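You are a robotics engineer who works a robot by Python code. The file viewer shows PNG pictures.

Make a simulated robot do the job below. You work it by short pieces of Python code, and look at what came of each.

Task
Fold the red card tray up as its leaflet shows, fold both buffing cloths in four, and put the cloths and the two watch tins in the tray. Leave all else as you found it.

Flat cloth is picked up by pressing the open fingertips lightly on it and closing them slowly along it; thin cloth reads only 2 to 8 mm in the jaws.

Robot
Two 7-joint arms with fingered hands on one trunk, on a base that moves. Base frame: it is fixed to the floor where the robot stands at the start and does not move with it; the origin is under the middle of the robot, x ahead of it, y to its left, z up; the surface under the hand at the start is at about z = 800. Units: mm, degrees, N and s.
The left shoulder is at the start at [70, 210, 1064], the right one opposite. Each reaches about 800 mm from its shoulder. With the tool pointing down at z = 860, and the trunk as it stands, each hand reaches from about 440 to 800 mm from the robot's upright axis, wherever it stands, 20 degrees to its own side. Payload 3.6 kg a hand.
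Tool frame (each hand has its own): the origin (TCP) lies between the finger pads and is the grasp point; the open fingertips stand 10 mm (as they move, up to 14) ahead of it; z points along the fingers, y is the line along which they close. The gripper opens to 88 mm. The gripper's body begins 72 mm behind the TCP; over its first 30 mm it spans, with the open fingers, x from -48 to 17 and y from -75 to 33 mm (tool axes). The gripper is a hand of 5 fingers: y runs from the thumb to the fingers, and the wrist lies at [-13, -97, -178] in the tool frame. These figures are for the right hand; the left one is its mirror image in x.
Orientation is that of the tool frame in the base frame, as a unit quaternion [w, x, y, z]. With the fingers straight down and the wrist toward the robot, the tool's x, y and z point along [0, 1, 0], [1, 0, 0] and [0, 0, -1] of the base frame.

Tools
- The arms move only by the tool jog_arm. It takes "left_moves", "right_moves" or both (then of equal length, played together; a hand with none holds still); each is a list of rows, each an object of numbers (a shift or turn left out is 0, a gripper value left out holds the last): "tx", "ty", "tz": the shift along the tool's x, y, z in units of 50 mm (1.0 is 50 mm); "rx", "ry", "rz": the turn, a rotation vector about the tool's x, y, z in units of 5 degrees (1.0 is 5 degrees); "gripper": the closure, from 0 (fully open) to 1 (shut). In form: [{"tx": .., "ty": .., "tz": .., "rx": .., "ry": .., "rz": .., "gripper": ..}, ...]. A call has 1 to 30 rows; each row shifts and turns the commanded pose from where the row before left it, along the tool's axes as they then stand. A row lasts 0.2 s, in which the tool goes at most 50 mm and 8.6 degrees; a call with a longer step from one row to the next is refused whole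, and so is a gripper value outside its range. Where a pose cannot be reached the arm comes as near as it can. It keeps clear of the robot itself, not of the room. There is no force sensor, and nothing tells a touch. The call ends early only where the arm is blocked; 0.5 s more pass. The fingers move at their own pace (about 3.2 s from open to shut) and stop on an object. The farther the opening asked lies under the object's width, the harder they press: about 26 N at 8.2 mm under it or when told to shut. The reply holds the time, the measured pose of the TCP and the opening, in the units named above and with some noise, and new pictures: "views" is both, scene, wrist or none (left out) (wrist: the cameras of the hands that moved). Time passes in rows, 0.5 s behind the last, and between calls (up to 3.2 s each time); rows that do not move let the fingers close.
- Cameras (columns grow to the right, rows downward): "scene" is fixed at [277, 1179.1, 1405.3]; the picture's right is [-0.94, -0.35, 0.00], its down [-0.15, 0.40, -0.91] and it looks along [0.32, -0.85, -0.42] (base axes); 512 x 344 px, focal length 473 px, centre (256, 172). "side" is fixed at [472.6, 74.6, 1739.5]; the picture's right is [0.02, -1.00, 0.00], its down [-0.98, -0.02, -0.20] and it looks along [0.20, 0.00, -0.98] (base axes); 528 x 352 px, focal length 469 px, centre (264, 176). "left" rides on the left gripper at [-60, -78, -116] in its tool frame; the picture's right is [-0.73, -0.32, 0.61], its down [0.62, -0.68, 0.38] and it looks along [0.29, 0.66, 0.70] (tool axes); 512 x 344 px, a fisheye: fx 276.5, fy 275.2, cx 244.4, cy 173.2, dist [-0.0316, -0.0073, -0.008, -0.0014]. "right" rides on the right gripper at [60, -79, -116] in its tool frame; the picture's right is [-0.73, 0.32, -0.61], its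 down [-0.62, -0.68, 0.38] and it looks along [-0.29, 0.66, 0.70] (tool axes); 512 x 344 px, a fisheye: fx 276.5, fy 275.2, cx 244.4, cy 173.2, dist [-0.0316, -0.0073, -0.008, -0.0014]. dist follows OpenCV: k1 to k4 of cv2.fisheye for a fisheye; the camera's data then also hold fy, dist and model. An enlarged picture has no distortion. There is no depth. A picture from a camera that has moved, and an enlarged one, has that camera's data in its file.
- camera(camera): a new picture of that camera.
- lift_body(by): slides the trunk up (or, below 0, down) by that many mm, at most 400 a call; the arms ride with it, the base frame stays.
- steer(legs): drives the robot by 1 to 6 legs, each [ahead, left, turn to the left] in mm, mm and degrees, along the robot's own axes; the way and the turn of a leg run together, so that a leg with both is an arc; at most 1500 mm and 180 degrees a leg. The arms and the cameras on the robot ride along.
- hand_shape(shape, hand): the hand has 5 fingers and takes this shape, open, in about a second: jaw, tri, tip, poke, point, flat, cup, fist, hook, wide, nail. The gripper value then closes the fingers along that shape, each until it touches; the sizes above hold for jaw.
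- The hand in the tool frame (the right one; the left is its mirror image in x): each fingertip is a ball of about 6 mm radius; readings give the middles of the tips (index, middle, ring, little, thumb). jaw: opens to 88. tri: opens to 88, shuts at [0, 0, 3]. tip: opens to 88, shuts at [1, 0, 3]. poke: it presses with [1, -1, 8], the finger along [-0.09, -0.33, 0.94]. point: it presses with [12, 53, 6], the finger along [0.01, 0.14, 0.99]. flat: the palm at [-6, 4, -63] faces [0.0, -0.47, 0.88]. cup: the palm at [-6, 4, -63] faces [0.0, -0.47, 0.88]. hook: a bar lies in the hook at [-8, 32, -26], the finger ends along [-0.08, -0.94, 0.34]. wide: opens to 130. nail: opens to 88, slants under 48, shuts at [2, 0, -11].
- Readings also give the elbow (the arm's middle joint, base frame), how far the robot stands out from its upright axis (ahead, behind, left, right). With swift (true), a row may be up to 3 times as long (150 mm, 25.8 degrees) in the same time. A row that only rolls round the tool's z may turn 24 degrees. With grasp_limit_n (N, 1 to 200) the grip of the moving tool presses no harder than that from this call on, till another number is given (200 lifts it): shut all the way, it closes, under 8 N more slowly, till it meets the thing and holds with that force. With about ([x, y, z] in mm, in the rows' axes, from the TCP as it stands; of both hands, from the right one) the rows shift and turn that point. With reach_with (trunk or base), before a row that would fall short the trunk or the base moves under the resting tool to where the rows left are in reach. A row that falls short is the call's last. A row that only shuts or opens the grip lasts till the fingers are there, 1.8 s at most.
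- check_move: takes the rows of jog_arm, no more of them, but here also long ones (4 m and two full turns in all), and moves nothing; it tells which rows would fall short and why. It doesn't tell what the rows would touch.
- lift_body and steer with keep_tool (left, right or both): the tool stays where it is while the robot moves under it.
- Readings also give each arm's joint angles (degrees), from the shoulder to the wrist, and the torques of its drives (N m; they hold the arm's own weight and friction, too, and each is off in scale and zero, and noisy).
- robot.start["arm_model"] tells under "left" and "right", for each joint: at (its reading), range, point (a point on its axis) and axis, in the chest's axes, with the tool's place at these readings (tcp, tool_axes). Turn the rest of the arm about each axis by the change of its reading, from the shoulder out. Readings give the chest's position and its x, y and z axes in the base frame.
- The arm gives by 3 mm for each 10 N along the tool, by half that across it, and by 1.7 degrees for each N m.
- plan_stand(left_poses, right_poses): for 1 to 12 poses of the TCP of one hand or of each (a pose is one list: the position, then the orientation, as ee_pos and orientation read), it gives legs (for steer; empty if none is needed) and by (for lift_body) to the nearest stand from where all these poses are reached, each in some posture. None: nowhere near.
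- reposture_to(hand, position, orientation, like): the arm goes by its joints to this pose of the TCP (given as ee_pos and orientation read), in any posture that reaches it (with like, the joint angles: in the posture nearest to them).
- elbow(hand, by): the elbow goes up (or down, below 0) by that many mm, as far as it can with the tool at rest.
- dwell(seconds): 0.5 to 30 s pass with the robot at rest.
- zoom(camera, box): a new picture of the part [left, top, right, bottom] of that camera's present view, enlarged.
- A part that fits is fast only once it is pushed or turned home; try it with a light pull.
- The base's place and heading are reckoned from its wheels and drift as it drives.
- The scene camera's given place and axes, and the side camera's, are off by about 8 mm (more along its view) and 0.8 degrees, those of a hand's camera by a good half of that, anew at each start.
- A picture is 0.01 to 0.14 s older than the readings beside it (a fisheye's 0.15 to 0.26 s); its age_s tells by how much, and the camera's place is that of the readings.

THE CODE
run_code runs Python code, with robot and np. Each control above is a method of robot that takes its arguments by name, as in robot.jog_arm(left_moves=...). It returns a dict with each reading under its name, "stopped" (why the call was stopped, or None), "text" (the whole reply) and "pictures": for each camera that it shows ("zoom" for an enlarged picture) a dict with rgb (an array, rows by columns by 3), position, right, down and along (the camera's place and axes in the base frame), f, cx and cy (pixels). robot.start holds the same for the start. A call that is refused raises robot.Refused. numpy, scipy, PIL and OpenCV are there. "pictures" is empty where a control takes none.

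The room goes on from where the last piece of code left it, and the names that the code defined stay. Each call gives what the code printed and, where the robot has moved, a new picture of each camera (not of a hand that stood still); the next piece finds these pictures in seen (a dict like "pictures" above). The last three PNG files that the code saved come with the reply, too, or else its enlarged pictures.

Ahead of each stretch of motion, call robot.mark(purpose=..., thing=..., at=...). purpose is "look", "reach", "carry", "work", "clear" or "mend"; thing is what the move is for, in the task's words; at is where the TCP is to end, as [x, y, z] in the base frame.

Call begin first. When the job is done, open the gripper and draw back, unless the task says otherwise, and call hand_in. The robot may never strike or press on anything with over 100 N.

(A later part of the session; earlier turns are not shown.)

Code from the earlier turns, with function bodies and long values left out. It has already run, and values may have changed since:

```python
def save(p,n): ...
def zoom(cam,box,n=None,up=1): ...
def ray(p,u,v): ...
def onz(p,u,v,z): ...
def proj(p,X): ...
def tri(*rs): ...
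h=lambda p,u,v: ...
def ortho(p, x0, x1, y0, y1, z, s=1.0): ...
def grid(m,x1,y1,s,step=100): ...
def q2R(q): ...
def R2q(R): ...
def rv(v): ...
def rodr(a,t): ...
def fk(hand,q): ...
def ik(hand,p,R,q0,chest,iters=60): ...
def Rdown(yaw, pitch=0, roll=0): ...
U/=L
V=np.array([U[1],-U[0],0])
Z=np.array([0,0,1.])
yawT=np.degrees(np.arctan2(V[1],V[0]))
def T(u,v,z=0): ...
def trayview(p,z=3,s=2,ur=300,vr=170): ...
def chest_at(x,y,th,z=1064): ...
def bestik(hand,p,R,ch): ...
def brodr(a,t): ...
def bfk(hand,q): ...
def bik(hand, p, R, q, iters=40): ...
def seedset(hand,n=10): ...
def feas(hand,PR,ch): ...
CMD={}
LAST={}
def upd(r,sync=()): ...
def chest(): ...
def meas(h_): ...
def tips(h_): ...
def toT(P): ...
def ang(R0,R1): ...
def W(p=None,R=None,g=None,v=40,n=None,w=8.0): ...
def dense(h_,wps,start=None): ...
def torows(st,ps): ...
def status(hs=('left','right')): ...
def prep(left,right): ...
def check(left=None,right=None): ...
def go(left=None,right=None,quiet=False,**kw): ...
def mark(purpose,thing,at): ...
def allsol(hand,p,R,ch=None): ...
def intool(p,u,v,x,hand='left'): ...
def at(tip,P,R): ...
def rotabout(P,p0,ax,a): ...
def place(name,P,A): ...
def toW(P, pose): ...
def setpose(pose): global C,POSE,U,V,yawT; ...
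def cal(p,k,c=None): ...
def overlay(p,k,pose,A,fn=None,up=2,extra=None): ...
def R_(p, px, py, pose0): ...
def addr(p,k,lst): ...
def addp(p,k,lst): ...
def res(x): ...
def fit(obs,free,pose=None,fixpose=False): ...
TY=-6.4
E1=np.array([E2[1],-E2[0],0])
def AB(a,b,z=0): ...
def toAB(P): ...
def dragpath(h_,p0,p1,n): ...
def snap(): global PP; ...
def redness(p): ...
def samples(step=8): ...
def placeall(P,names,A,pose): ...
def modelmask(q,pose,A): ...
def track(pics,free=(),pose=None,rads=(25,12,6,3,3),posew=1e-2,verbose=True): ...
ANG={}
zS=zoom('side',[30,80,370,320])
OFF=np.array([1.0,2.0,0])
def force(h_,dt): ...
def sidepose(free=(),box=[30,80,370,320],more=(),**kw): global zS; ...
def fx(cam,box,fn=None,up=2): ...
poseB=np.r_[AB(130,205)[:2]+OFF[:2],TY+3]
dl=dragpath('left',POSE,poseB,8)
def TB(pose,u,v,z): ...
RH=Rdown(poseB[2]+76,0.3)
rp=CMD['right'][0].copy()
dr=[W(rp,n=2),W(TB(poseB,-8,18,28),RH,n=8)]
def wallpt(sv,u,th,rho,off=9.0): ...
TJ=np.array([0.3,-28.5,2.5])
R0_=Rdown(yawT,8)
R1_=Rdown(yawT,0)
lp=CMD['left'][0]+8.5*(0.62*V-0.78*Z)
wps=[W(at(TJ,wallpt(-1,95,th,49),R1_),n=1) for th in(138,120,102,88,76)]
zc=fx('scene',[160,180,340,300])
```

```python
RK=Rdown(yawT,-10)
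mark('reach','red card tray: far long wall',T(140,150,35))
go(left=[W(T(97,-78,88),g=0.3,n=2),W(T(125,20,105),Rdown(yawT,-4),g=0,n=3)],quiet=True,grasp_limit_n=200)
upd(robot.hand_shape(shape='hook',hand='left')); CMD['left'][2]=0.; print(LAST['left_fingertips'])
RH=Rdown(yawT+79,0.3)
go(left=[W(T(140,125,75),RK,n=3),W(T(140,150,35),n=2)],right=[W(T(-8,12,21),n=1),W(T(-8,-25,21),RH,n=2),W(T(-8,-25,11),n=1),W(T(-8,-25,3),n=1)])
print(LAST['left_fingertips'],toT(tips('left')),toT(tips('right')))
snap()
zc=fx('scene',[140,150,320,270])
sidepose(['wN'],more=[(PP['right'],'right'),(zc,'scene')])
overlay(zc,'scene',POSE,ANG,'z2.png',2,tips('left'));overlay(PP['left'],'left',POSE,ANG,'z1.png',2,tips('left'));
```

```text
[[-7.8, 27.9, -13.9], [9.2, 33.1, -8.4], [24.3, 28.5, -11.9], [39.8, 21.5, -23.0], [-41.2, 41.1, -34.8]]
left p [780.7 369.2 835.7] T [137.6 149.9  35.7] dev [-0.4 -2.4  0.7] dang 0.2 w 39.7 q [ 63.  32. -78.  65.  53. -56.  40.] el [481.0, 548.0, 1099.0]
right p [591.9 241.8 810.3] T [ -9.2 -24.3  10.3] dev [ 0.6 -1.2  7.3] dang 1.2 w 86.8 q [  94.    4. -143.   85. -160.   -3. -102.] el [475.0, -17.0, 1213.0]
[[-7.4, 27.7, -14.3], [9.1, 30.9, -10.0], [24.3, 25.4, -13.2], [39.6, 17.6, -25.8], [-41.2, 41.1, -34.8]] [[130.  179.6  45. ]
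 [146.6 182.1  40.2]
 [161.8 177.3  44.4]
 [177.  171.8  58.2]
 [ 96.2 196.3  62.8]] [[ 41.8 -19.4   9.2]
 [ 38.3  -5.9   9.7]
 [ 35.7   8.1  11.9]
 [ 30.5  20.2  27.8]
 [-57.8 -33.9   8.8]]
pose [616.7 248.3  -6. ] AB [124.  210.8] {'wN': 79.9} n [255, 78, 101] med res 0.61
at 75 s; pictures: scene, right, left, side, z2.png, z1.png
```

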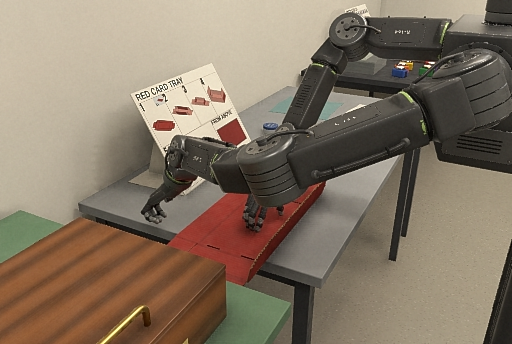

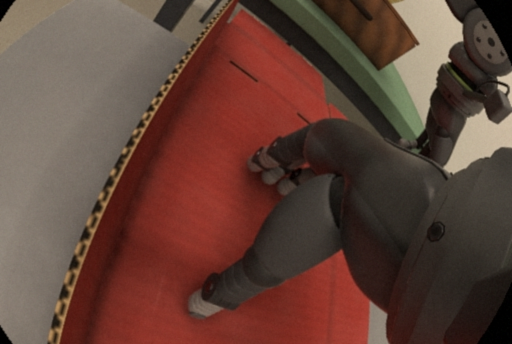

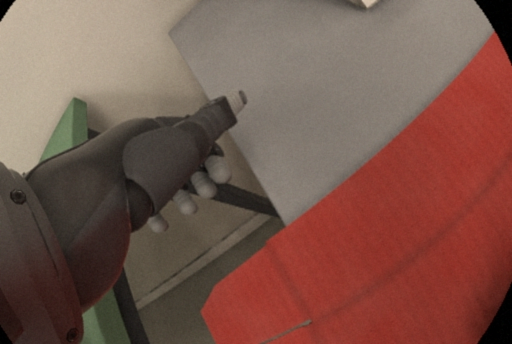

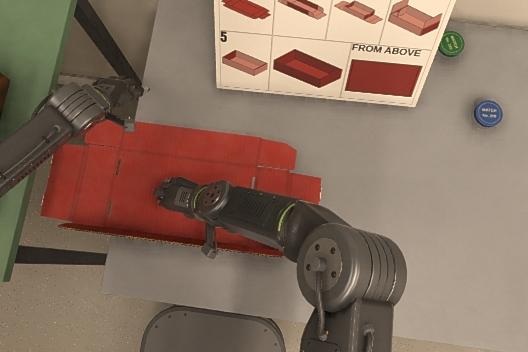

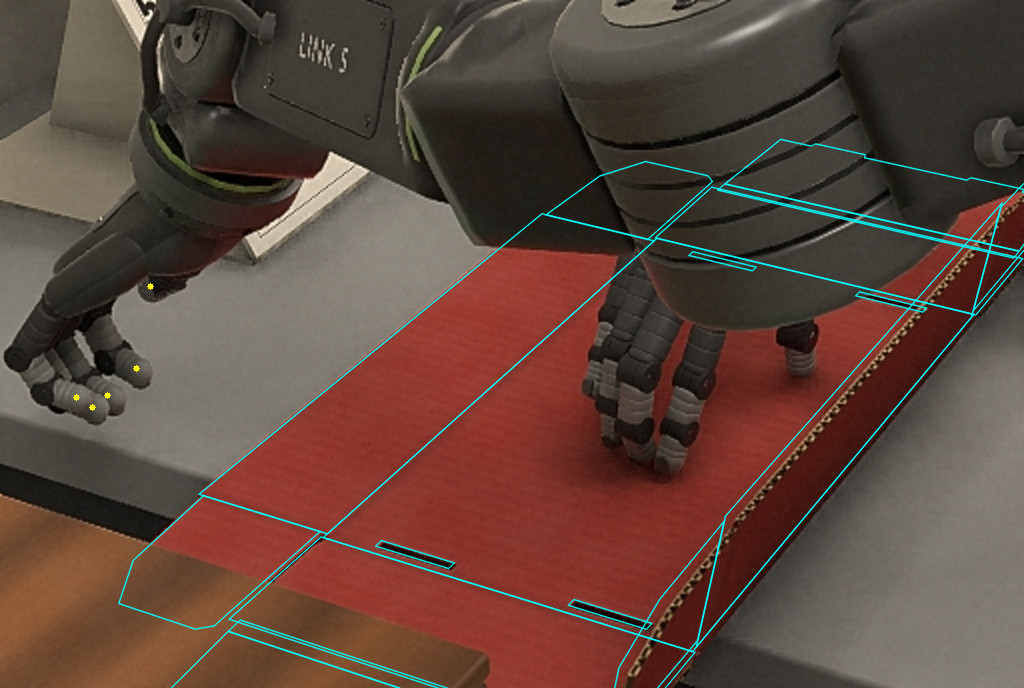

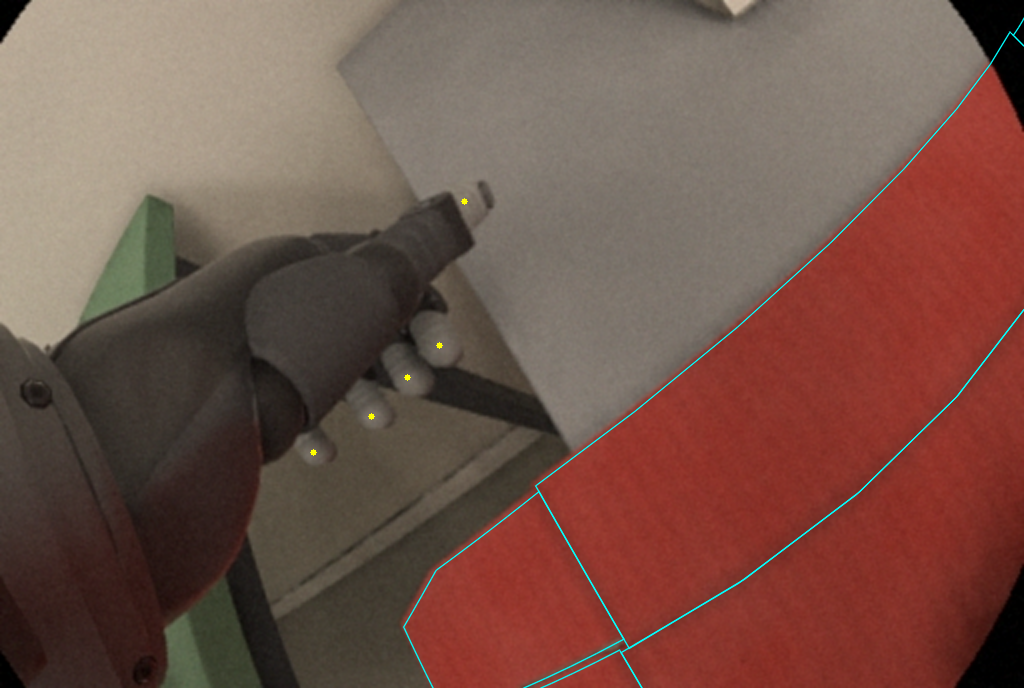

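```python
HI=np.array([-7.4,27.7,-14.3])
RK=Rdown(yawT-20,-10,20)
ft=np.array(LAST['left_fingertips']); d_=(ft-HI)@RK.T; print(np.c_[d_@U,d_@V,d_[:,2]])
```

```text
[[  0.    0.    0. ]
 [ 14.8   9.    1. ]
 [ 28.5   9.8  10.1]
 [ 39.6   8.8  28.2]
 [-41.4   0.4   5.3]]
at 75 s; pictures: none, as the robot has not moved
```

```python
RK=Rdown(yawT-20,-10,-20)
d_=(ft-HI)@RK.T; print(np.c_[d_@U,d_@V,d_[:,2]])
wps=[W(at(HI,T(141,160,8),RK),RK,n=3),W(at(HI,T(140,155,-12),RK),n=1),W(at(HI,T(140,134,-11),RK),n=2)]
wps+=[W(at(HI,wallpt(1,139,th,52),RK),n=1) for th in(0,9,19,30)]
check(left=wps)
mark('work','red card tray: far long wall',wps[-1]['p'])
go(left=wps,right=[W(T(-8,-25,1.5))])
print(toT(tips('left')))
snap(); ANG['wF']=25
zc=fx('scene',[140,150,320,270])
sidepose(['wF'],more=[(PP['right'],'right'),(zc,'scene')])
overlay(zc,'scene',POSE,ANG,'z2.png',2,tips('left'));overlay(PP['left'],'left',POSE,ANG,'z1.png',2,tips('left'));
```

```text
[[  0.    0.    0. ]
 [ 12.7   6.2 -10.1]
 [ 29.1   6.  -11.3]
 [ 48.9   6.2  -3.4]
 [-29.6   9.   28. ]]
11 rows; every row is in reach
left fingertips at the last pose, as now bent (base frame): [[762.0, 371.0, 821.0], [769.0, 382.0, 811.0], [771.0, 399.0, 810.0], [774.0, 419.0, 818.0], [768.0, 341.0, 850.0]]
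left p [735.2 385.5 808.3] T [148.8 103.6   8.3] dev [-0.5 -2.3 -2. ] dang 0.4 w 39.7 q [ 52.  39. -66.  63.  84. -49.   1.] el [446.0, 586.0, 1070.0]
right p [592.  241.4 811.2] T [ -9.4 -23.8  11.2] dev [ 1.  -1.5  9.7] dang 1.7 w 80.0 q [  93.    5. -142.   86. -161.   -3. -103.] el [474.0, -21.0, 1211.0]
[[137.1 133.4  16.8]
 [149.4 137.3   9.1]
 [165.8 137.    8. ]
 [185.5 137.3  15.9]
 [106.8 140.2  46.9]]
pose [616.3 248.7  -6. ] AB [123.6 210.4] {'wF': 24.3} n [240, 70, 64] med res 0.52
at 79 s; pictures: scene, right, left, side, z2.png, z1.png
```

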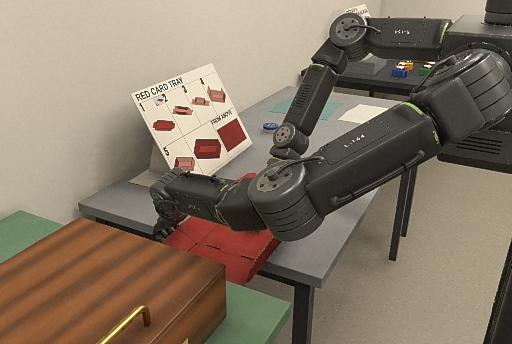

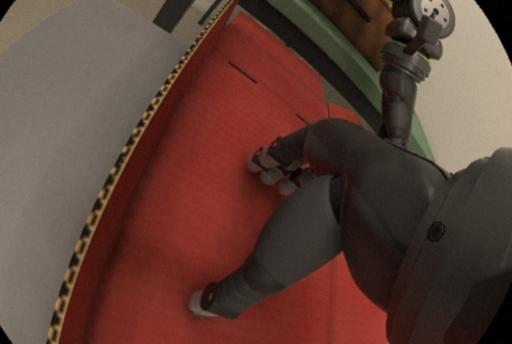

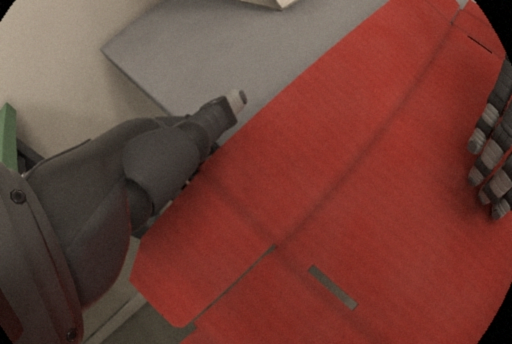

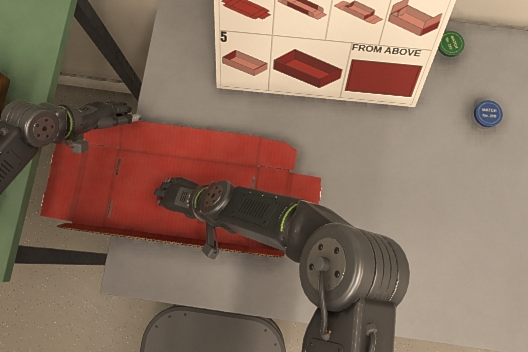

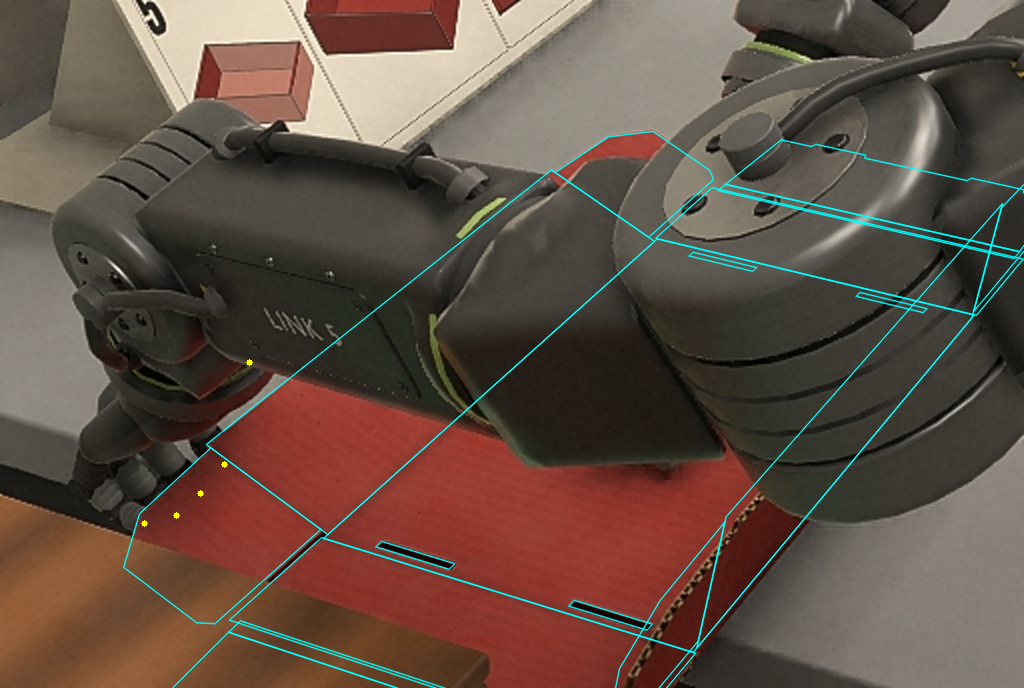

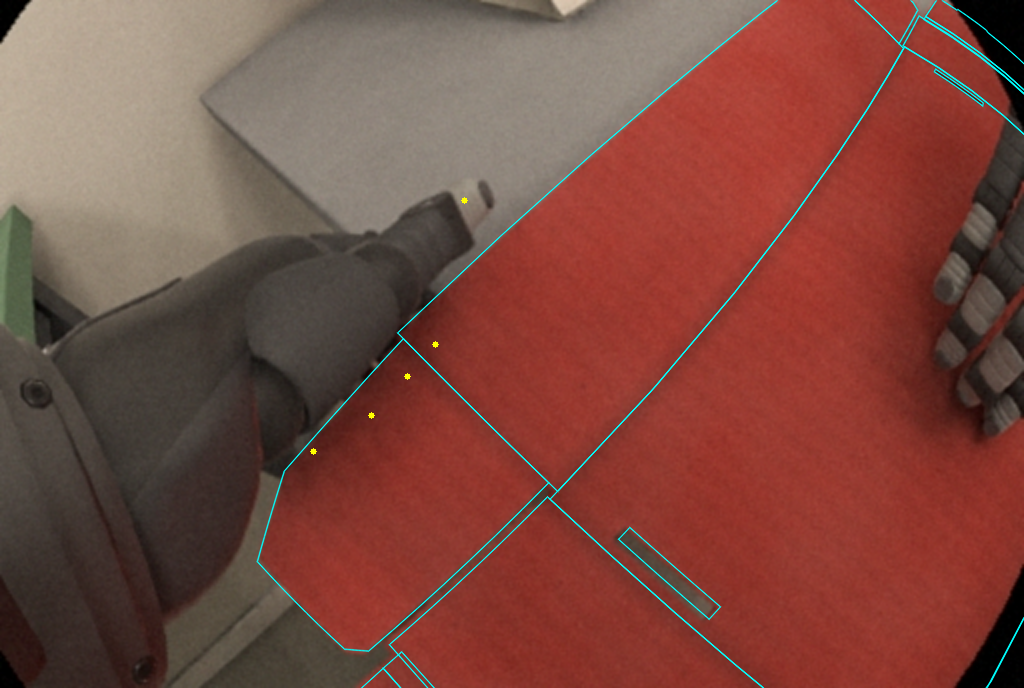

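```python
wps=[]
for th,u_,rl in[(42,136,-19),(54,132,-17),(66,128,-15),(78,126,-13),(90,126,-11),(102,126,-9),(114,126,-7),(125,126,-5),(135,126,-4),(143,126,-3),(147,126,-3)]:
    R_l=Rdown(yawT-20,-10,rl); wps.append(W(at(HI,wallpt(1,u_,th,50),R_l),R_l,n=1))
check(left=wps)
mark('work','red card tray: far long wall',wps[-1]['p'])
go(left=wps)
print(toT(tips('left')))
snap(); ANG['wF']=135
zc=fx('scene',[140,150,320,270])
sidepose(['wF','wN'],more=[(PP['right'],'right'),(zc,'scene')])
overlay(zc,'scene',POSE,ANG,'z2.png',2,tips('left'));overlay(PP['left'],'left',POSE,ANG,'z1.png',2,tips('left'));
```

```text
11 rows; every row is in reach
left fingertips at the last pose, as now bent (base frame): [[675.0, 368.0, 838.0], [683.0, 381.0, 832.0], [686.0, 396.0, 836.0], [688.0, 414.0, 849.0], [675.0, 331.0, 858.0]]
left p [653.1 383.8 832.9] T [138.2  22.5  32.9] dev [ 3.  -4.6  4.8] dang 0.7 w 39.7 q [ 52.  52. -75. 100.  52. -53.  35.] el [412.0, 644.0, 1094.0]
[[123.5  48.5  43. ]
 [136.4  55.9  37.3]
 [152.6  56.3  40.6]
 [169.5  56.2  53.6]
 [ 85.4  53.   62.5]]
pose [615.5 248.7  -5.9] AB [123.7 209.6] {'wF': 371.3, 'wN': 80.8} n [127, 71, 23] med res 0.46
at 86 s; pictures: scene, left, side, z2.png, z1.png
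```

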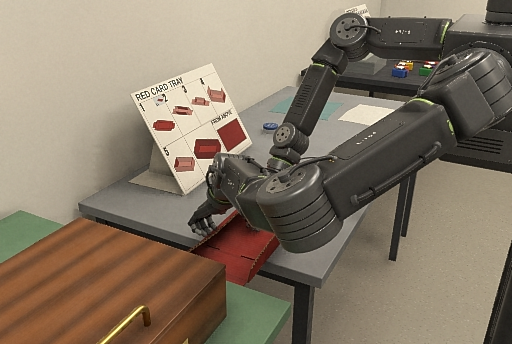

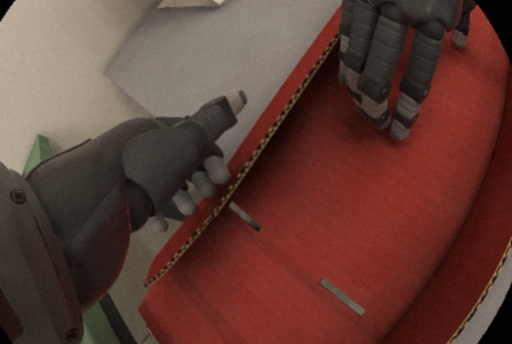

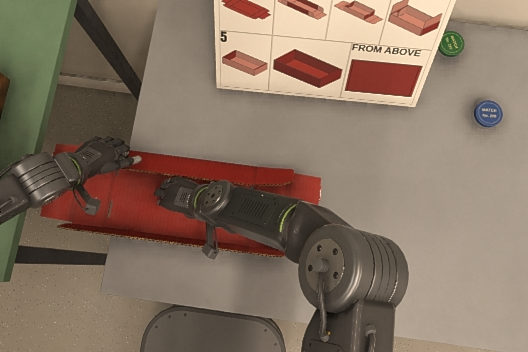

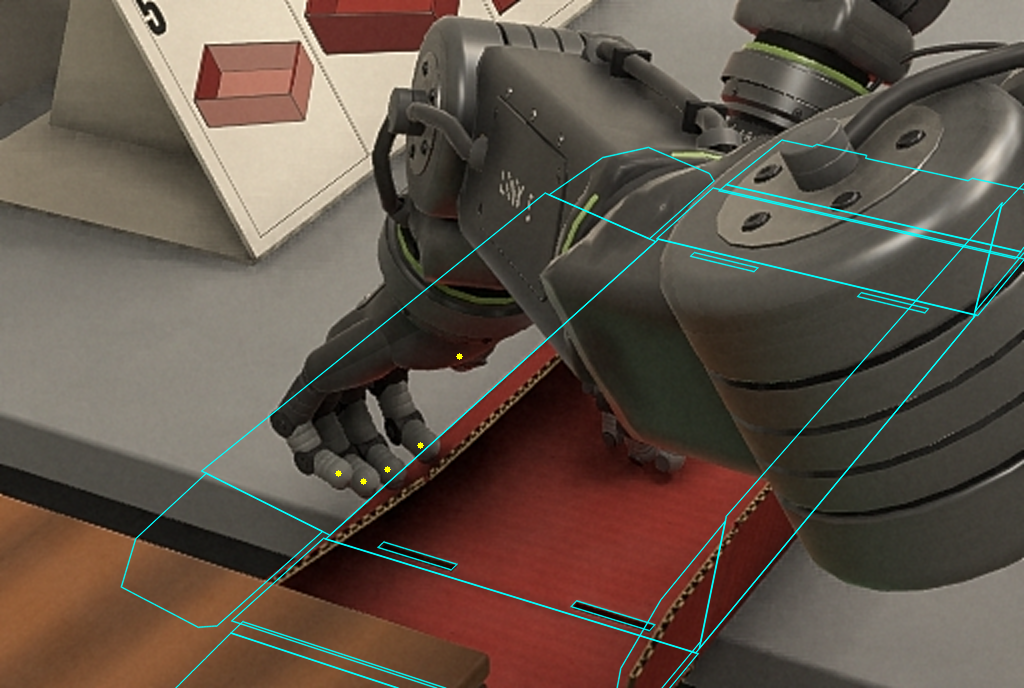

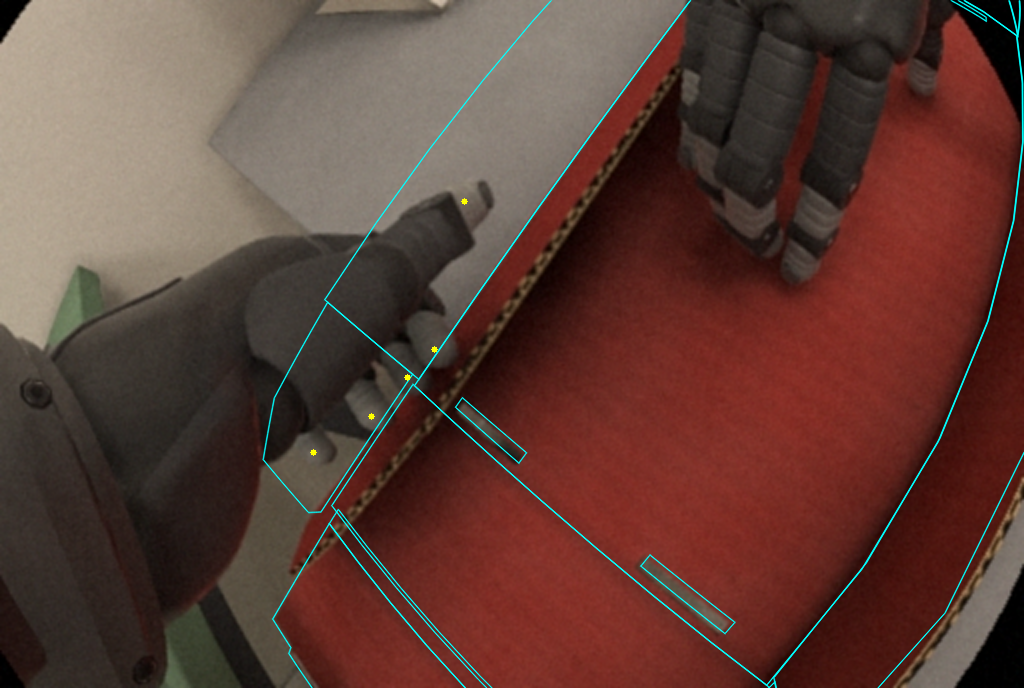

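```python
ANG.update(wF=77,wN=78)
setpose([616.3,248.7,-6.0])
R_l=CMD['left'][1]
wps=[W(at(HI,wallpt(1,126,th,50),R_l),n=1) for th in(132,114,96,80,68)]
wps+=[W(at(HI,T(126,116,80),R_l),n=1),W(T(115,50,110),Rdown(yawT-30,0),n=3)]
def earpt(nm,phi,s=52,rho=40,off=6.5):
    su=1 if nm[1]=='L' else -1; sv=1 if nm[2]=='F' else -1
    return toW(place(nm,[(su*(142.5+s),sv*(81.5+rho),-off)],dict(ANG,**{nm:phi})),POSE)[0]
for ph in(0,45,90,135): print(ph,toT(earpt('eRF',ph)),toT(earpt('eRN',ph)))
IR=np.array([5.5,49.0,1.5]); TR=np.array([-0.1,-49.8,1.0])
RE=Rdown(yawT+22,0)
wr=[W(n=4),W(T(-12,-25,45),n=1),W(T(-50,-10,95),Rdown(yawT+66),n=2),W(T(-205,55,95),RE,n=6)]
check(left=wps,right=wr+[W(at(IR,earpt('eRF',-8),RE))]+[W(at(IR,earpt('eRF',ph),RE)) for ph in(45,90,140)])
mark('reach','red card tray: right ears',wr[-1]['p'])
go(left=wps,right=wr)
upd(robot.hand_shape(shape='jaw',hand='left')); CMD['left'][2]=0.
snap()
zc=fx('scene',[140,150,340,290])
sidepose(['wF','wN'],more=[(zc,'scene')],rads=(8,5,3,3))
overlay(zS,'side',POSE,ANG,'z2.png',2,tips('right'));overlay(PP['right'],'right',POSE,ANG,'z1.png',2,tips('right'));
```

```text
0 [-194.5   99.8   39.8] [-194.5  -99.1   40.2]
45 [-186.    61.2   48.7] [-186.   -60.4   48.4]
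90 [-152.    39.8   53.7] [-152.   -39.    52.9]
135 [-112.4   48.1   51.8] [-112.4  -47.3   51.2]
22 rows; every row is in reach
left fingertips at the last pose, as now bent (base frame): [[697.0, 333.0, 924.0], [708.0, 344.0, 919.0], [713.0, 360.0, 923.0], [716.0, 377.0, 936.0], [687.0, 298.0, 945.0]]
right fingertips at the last pose, as now bent (base frame): [[657.0, 134.0, 851.0], [661.0, 121.0, 850.0], [665.0, 107.0, 853.0], [666.0, 94.0, 869.0], [563.0, 102.0, 852.0]]
left p [678.3 355.5 909.9] T [112.7  50.5 109.9] dev [ 0.3 -2.3 -0.1] dang 0.2 w 40.0 q [ 60.  54. -74. 106.  55. -52.  27.] el [422.0, 650.0, 1119.0]
right p [649.5  37.7 895. ] T [-206.4   55.1   95. ] dev [-0.1 -1.4  0. ] dang 0.4 w 87.7 q [  97.   41. -125.  104. -133.   36. -112.] el [393.0, -190.0, 1226.0]
pose [615.2 248.6  -6. ] AB [123.8 209.3] {'wF': 81.9, 'wN': 80.7} n [152, 76] med res 0.30
at 93 s; pictures: scene, right, left, side, z2.png, z1.png
```

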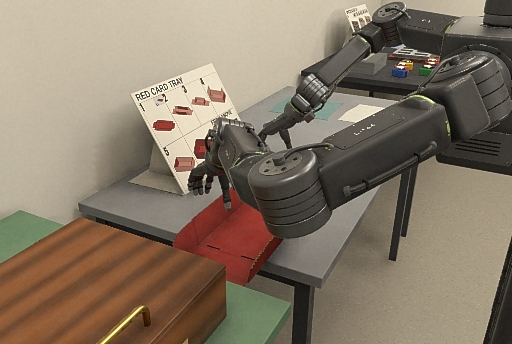

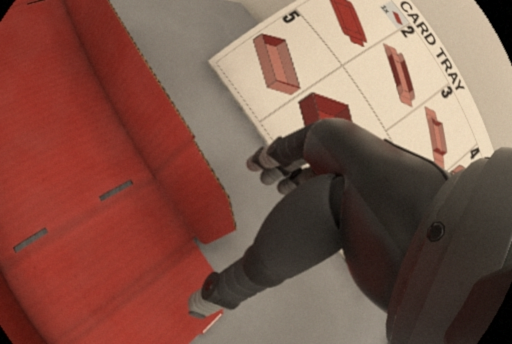

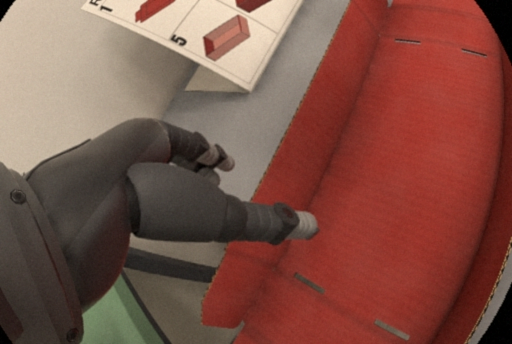

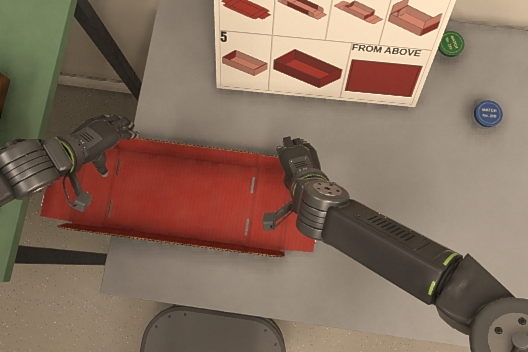

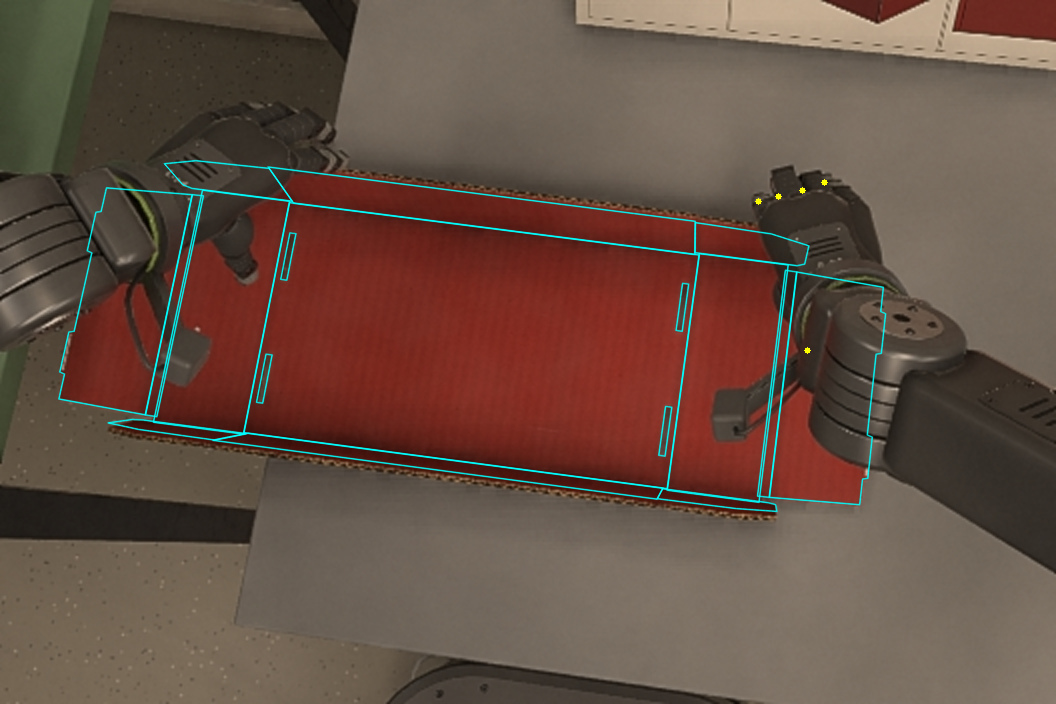

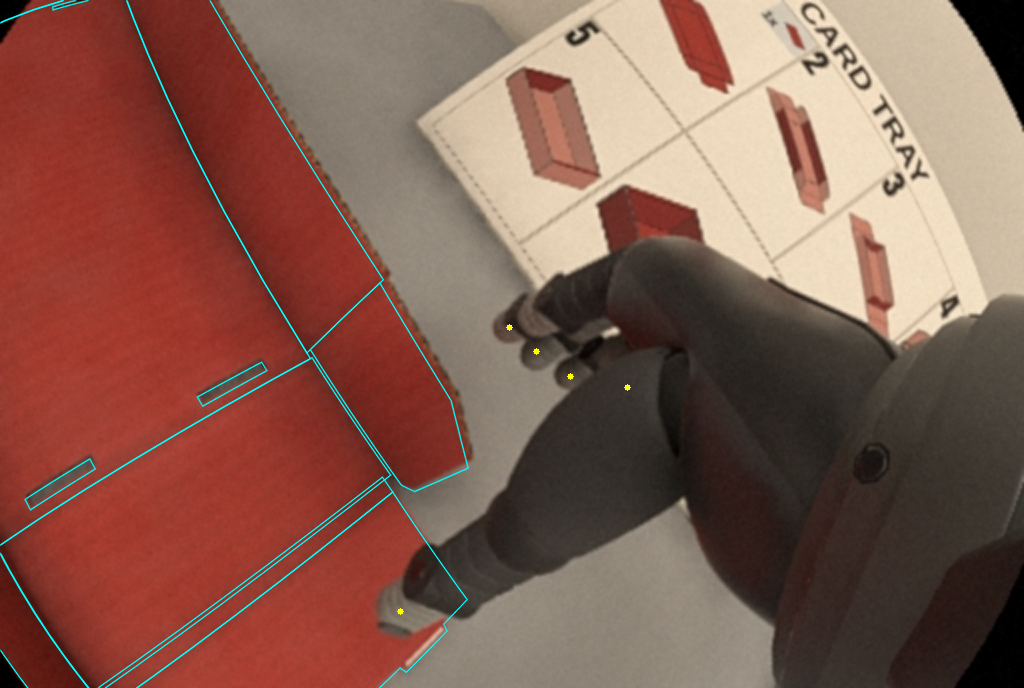

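```python
ANG.update(wF=79,wN=79)
RHL=Rdown(yawT-35,0.3)
wl=[W(T(70,5,85),RHL,n=2),W(T(55,-5,20),n=2),W(T(55,-5,6.5),n=2)]
wr=[W(n=2),W(at(IR,earpt('eRF',-14)+35*Z,RE),n=2),W(at(IR,earpt('eRF',-12),RE),n=2)]+[W(at(IR,earpt('eRF',ph),RE),n=1) for ph in(8,28,48,68,88,106,122)]
mark('work','red card tray: far right ear',wr[-1]['p'])
go(left=wl,right=wr)
print(LAST['right_fingertips'],toT(tips('right')),toT(tips('left')))
snap(); ANG['eRF']=120
sidepose([],rads=(8,5,3,3))
overlay(zS,'side',POSE,ANG,'z2.png',2,tips('right'));overlay(PP['right'],'right',POSE,ANG,'z1.png',2,tips('right'));
```

```text
left p [615.9 301.7 811.2] T [52.8 -4.8 11.2] dev [-0.1 -2.2  4.7] dang 1.3 w 80.0 q [ 46.  47. -78. 106.  34. -44.  36.] el [410.0, 625.0, 1064.0]
right p [597.5 102.2 853.9] T [-147.5   -2.4   53.9] dev [-0.1 -1.1  0.8] dang 0.3 w 85.2 q [  81.   38. -115.  111. -150.   50. -101.] el [401.0, -175.0, 1166.0]
[[4.6, 41.6, 3.5], [-7.9, 50.6, 2.4], [-23.1, 50.3, -0.2], [-36.1, 48.0, -16.2], [0.1, -49.7, 1.1]] [[-127.8   34.5   50.3]
 [-136.    47.5   51.4]
 [-150.3   52.8   53.9]
 [-163.2   55.6   69.9]
 [-165.9  -48.6   52.9]] [[ 21.6  32.5  10.7]
 [ 30.7  41.9   9.6]
 [ 42.8  49.6  12.7]
 [ 55.8  54.5  28.5]
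 [ 78.4 -46.5   9.3]]
pose [615.8 248.2  -6. ] AB [124.2 210. ] {} n [186] med res 1.48
at 98 s; pictures: scene, right, left, side, z2.png, z1.png
```

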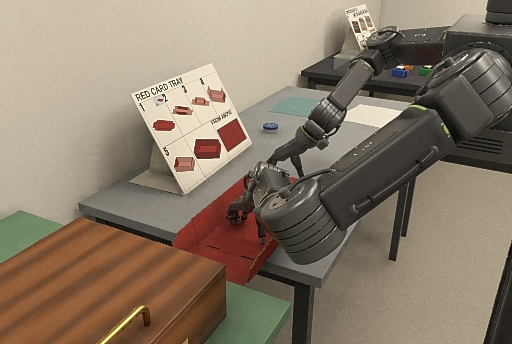

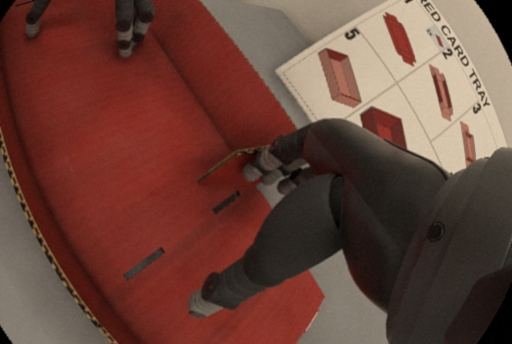

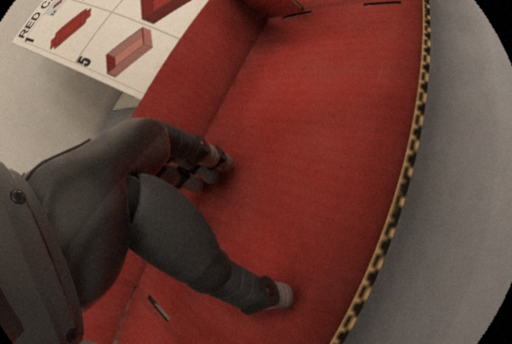

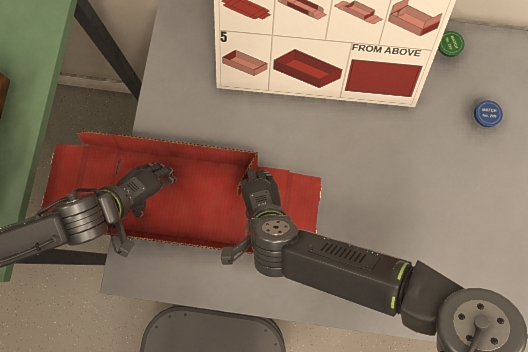

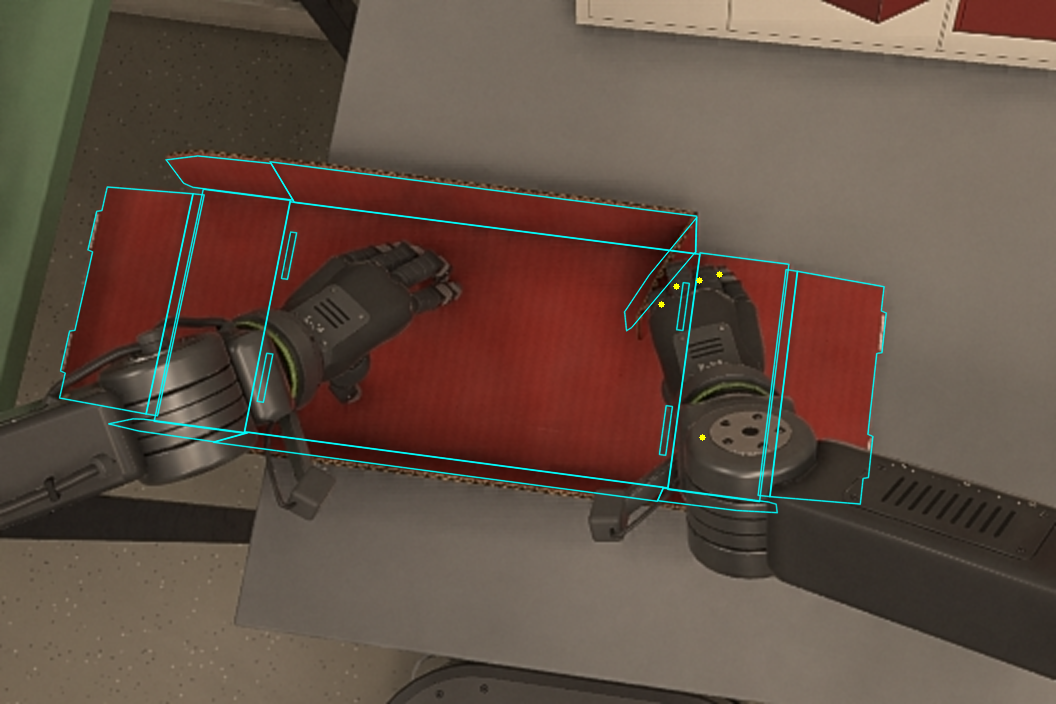

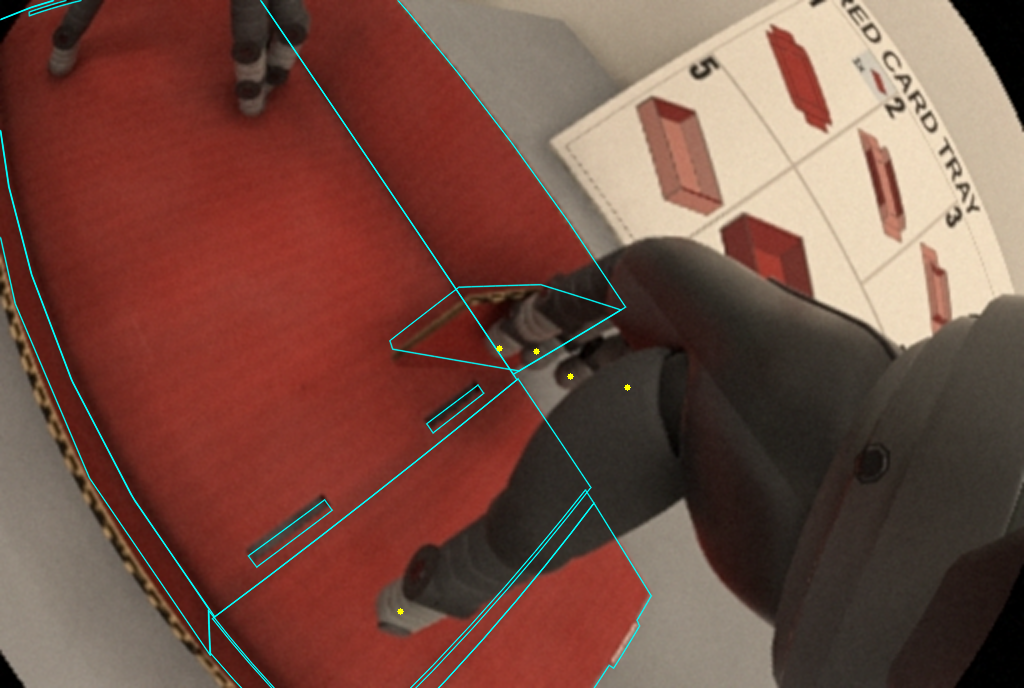

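```python
wr=[W(at(IR,earpt('eRF',ph,s=50),RE),n=1) for ph in(136,148)]
mark('work','red card tray: far right ear',wr[-1]['p'])
go(right=wr)
print(LAST['right_fingertips'],toT(tips('right')))
snap(); ANG['eRF']=135
sidepose([],rads=(8,5,3,3))
overlay(zS,'side',POSE,ANG,'z2.png',2,tips('right'));overlay(PP['right'],'right',POSE,ANG,'z1.png',2,tips('right'));
```

```text
right p [614.5 117.8 850.6] T [-129.8   12.3   50.6] dev [ 0.3 -1.3  0.2] dang 0.4 w 85.9 q [  81.   34. -114.  106. -148.   49. -102.] el [414.0, -157.0, 1163.0]
[[5.5, 46.8, 3.6], [-7.9, 50.6, 2.4], [-23.1, 50.3, -0.2], [-36.1, 48.0, -16.2], [0.1, -49.7, 1.1]] [[-107.3   53.7   46.9]
 [-118.4   62.2   48. ]
 [-132.6   67.6   50.5]
 [-145.6   70.3   66.5]
 [-148.2  -33.9   49.7]]
pose [617.4 248.1  -6.2] AB [124.1 211.5] {} n [183] med res 1.12
at 101 s; pictures: scene, right, side, z2.png, z1.png
```

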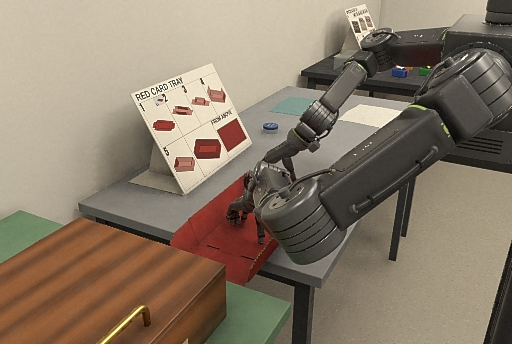

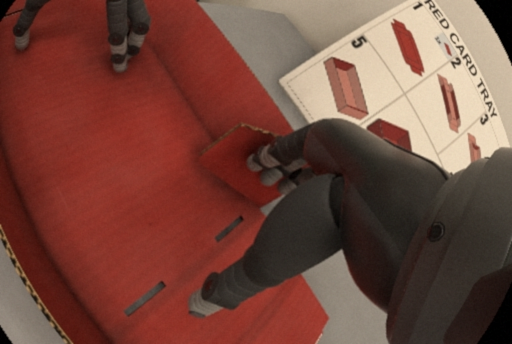

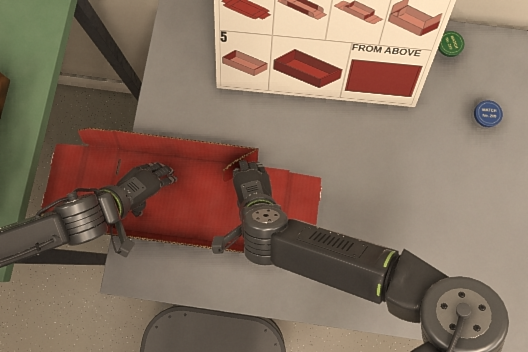

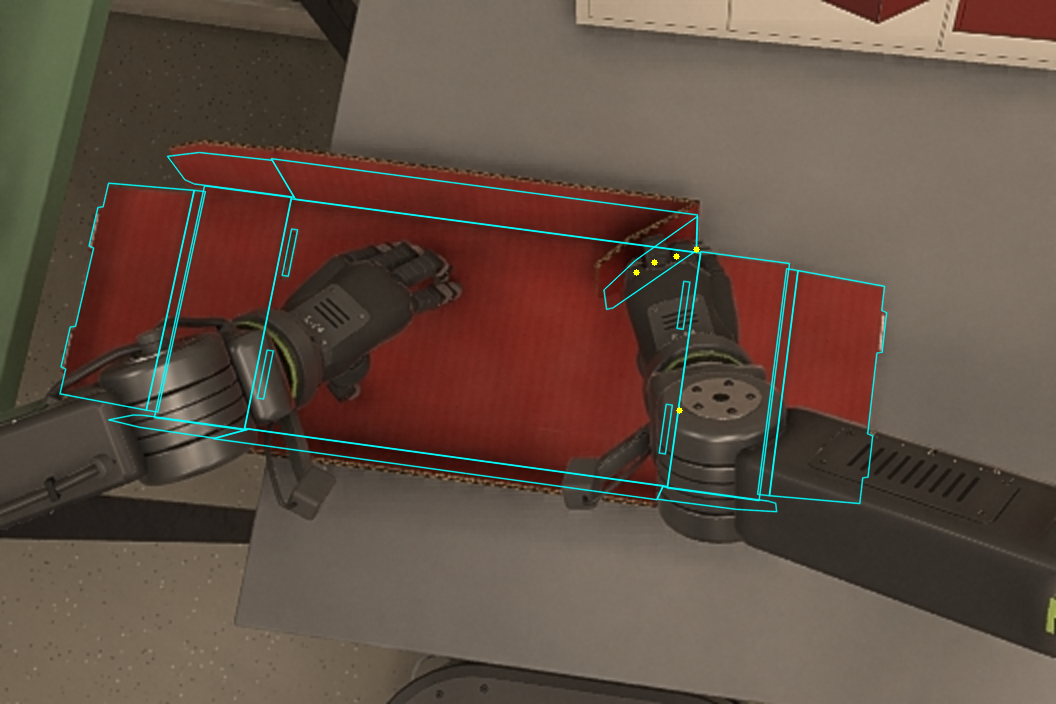

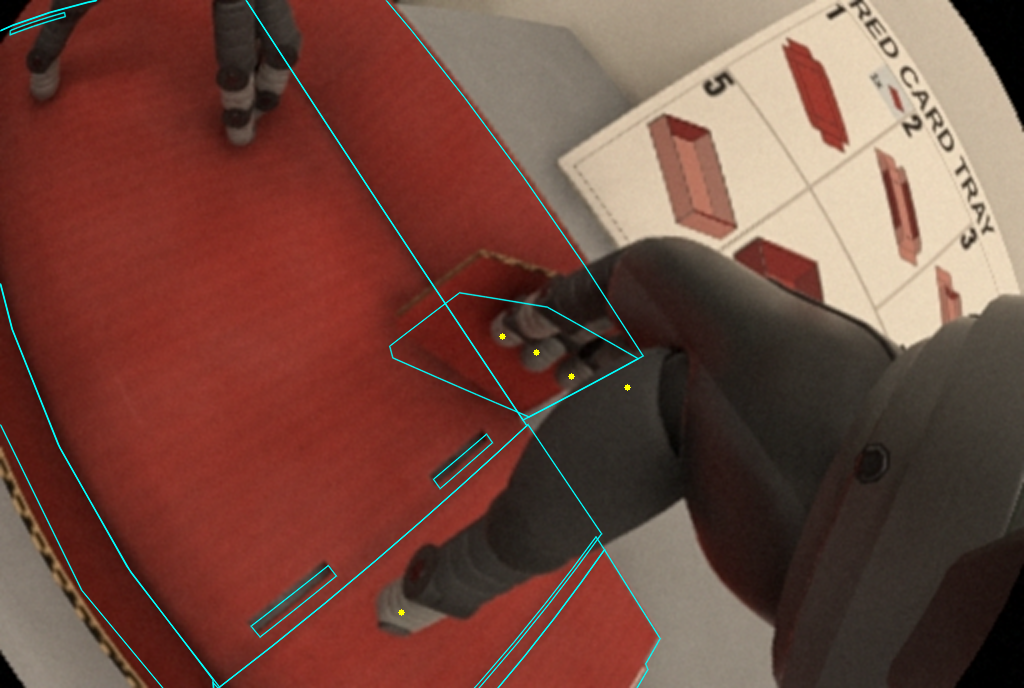

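```python
RE2=Rdown(yawT+22,20)
wr=[W(at(IR,earpt('eRF',ph),RE),n=1) for ph in(125,103,82,62)]
wr+=[W(at(TR,T(-215,-70,76),Rdown(yawT+22,12)),Rdown(yawT+22,12),n=2),W(at(TR,T(-205,-108,72),RE2),RE2,n=1),W(at(TR,earpt('eRN',-11),RE2),n=2)]
wr+=[W(at(TR,earpt('eRN',ph),RE2),n=1) for ph in(8,28,48,68,88,106,122,135,145)]
check(right=wr)
mark('work','red card tray: near right ear',wr[-1]['p'])
go(right=wr)
print(LAST['right_fingertips'],toT(tips('right')))
snap(); ANG['eRF']=80; ANG['eRN']=138
sidepose([],rads=(8,5,3,3))
overlay(zS,'side',POSE,ANG,'z2.png',2,tips('right'));overlay(PP['right'],'right',POSE,ANG,'z1.png',2,tips('right'));
```

```text
19 rows; right hand would fall short: row 8, 9, 10, 15, 16, 17, 18, 19 (row 8: joint 5, 7 at its end (1 is at the shoulder); short by 18.0 mm and 4.0 degrees; another posture of the arm reaches the last pose; with reach_with the robot looks for a place from which the rows are in reach)
right fingertips at the last pose, as now bent (base frame): [[640.0, 178.0, 881.0], [647.0, 165.0, 882.0], [650.0, 151.0, 885.0], [647.0, 137.0, 899.0], [554.0, 148.0, 850.0]]
right p [549.1  60.6 888.7] T [-193.8  -47.5   88.7] dev [ -49.6 -101.1   21.3] dang 3.6 w 86.8 q [  -5.   23.  -16.  130. -164.   62. -172.] el [158.0, -90.0, 930.0]
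[[5.5, 46.8, 3.6], [-7.9, 50.6, 2.4], [-23.1, 50.3, -0.2], [-36.1, 48.0, -16.2], [0.1, -49.7, 1.1]] [[-171.4   -7.    98.5]
 [-182.6    1.1  100.7]
 [-197.1    5.9  103. ]
 [-211.8    4.6  117.6]
 [-211.4  -91.4   73.6]]
pose [617.5 247.9  -6.2] AB [124.3 211.6] {} n [194] med res 0.95
at 107 s; pictures: scene, right, side, z2.png, z1.png
```

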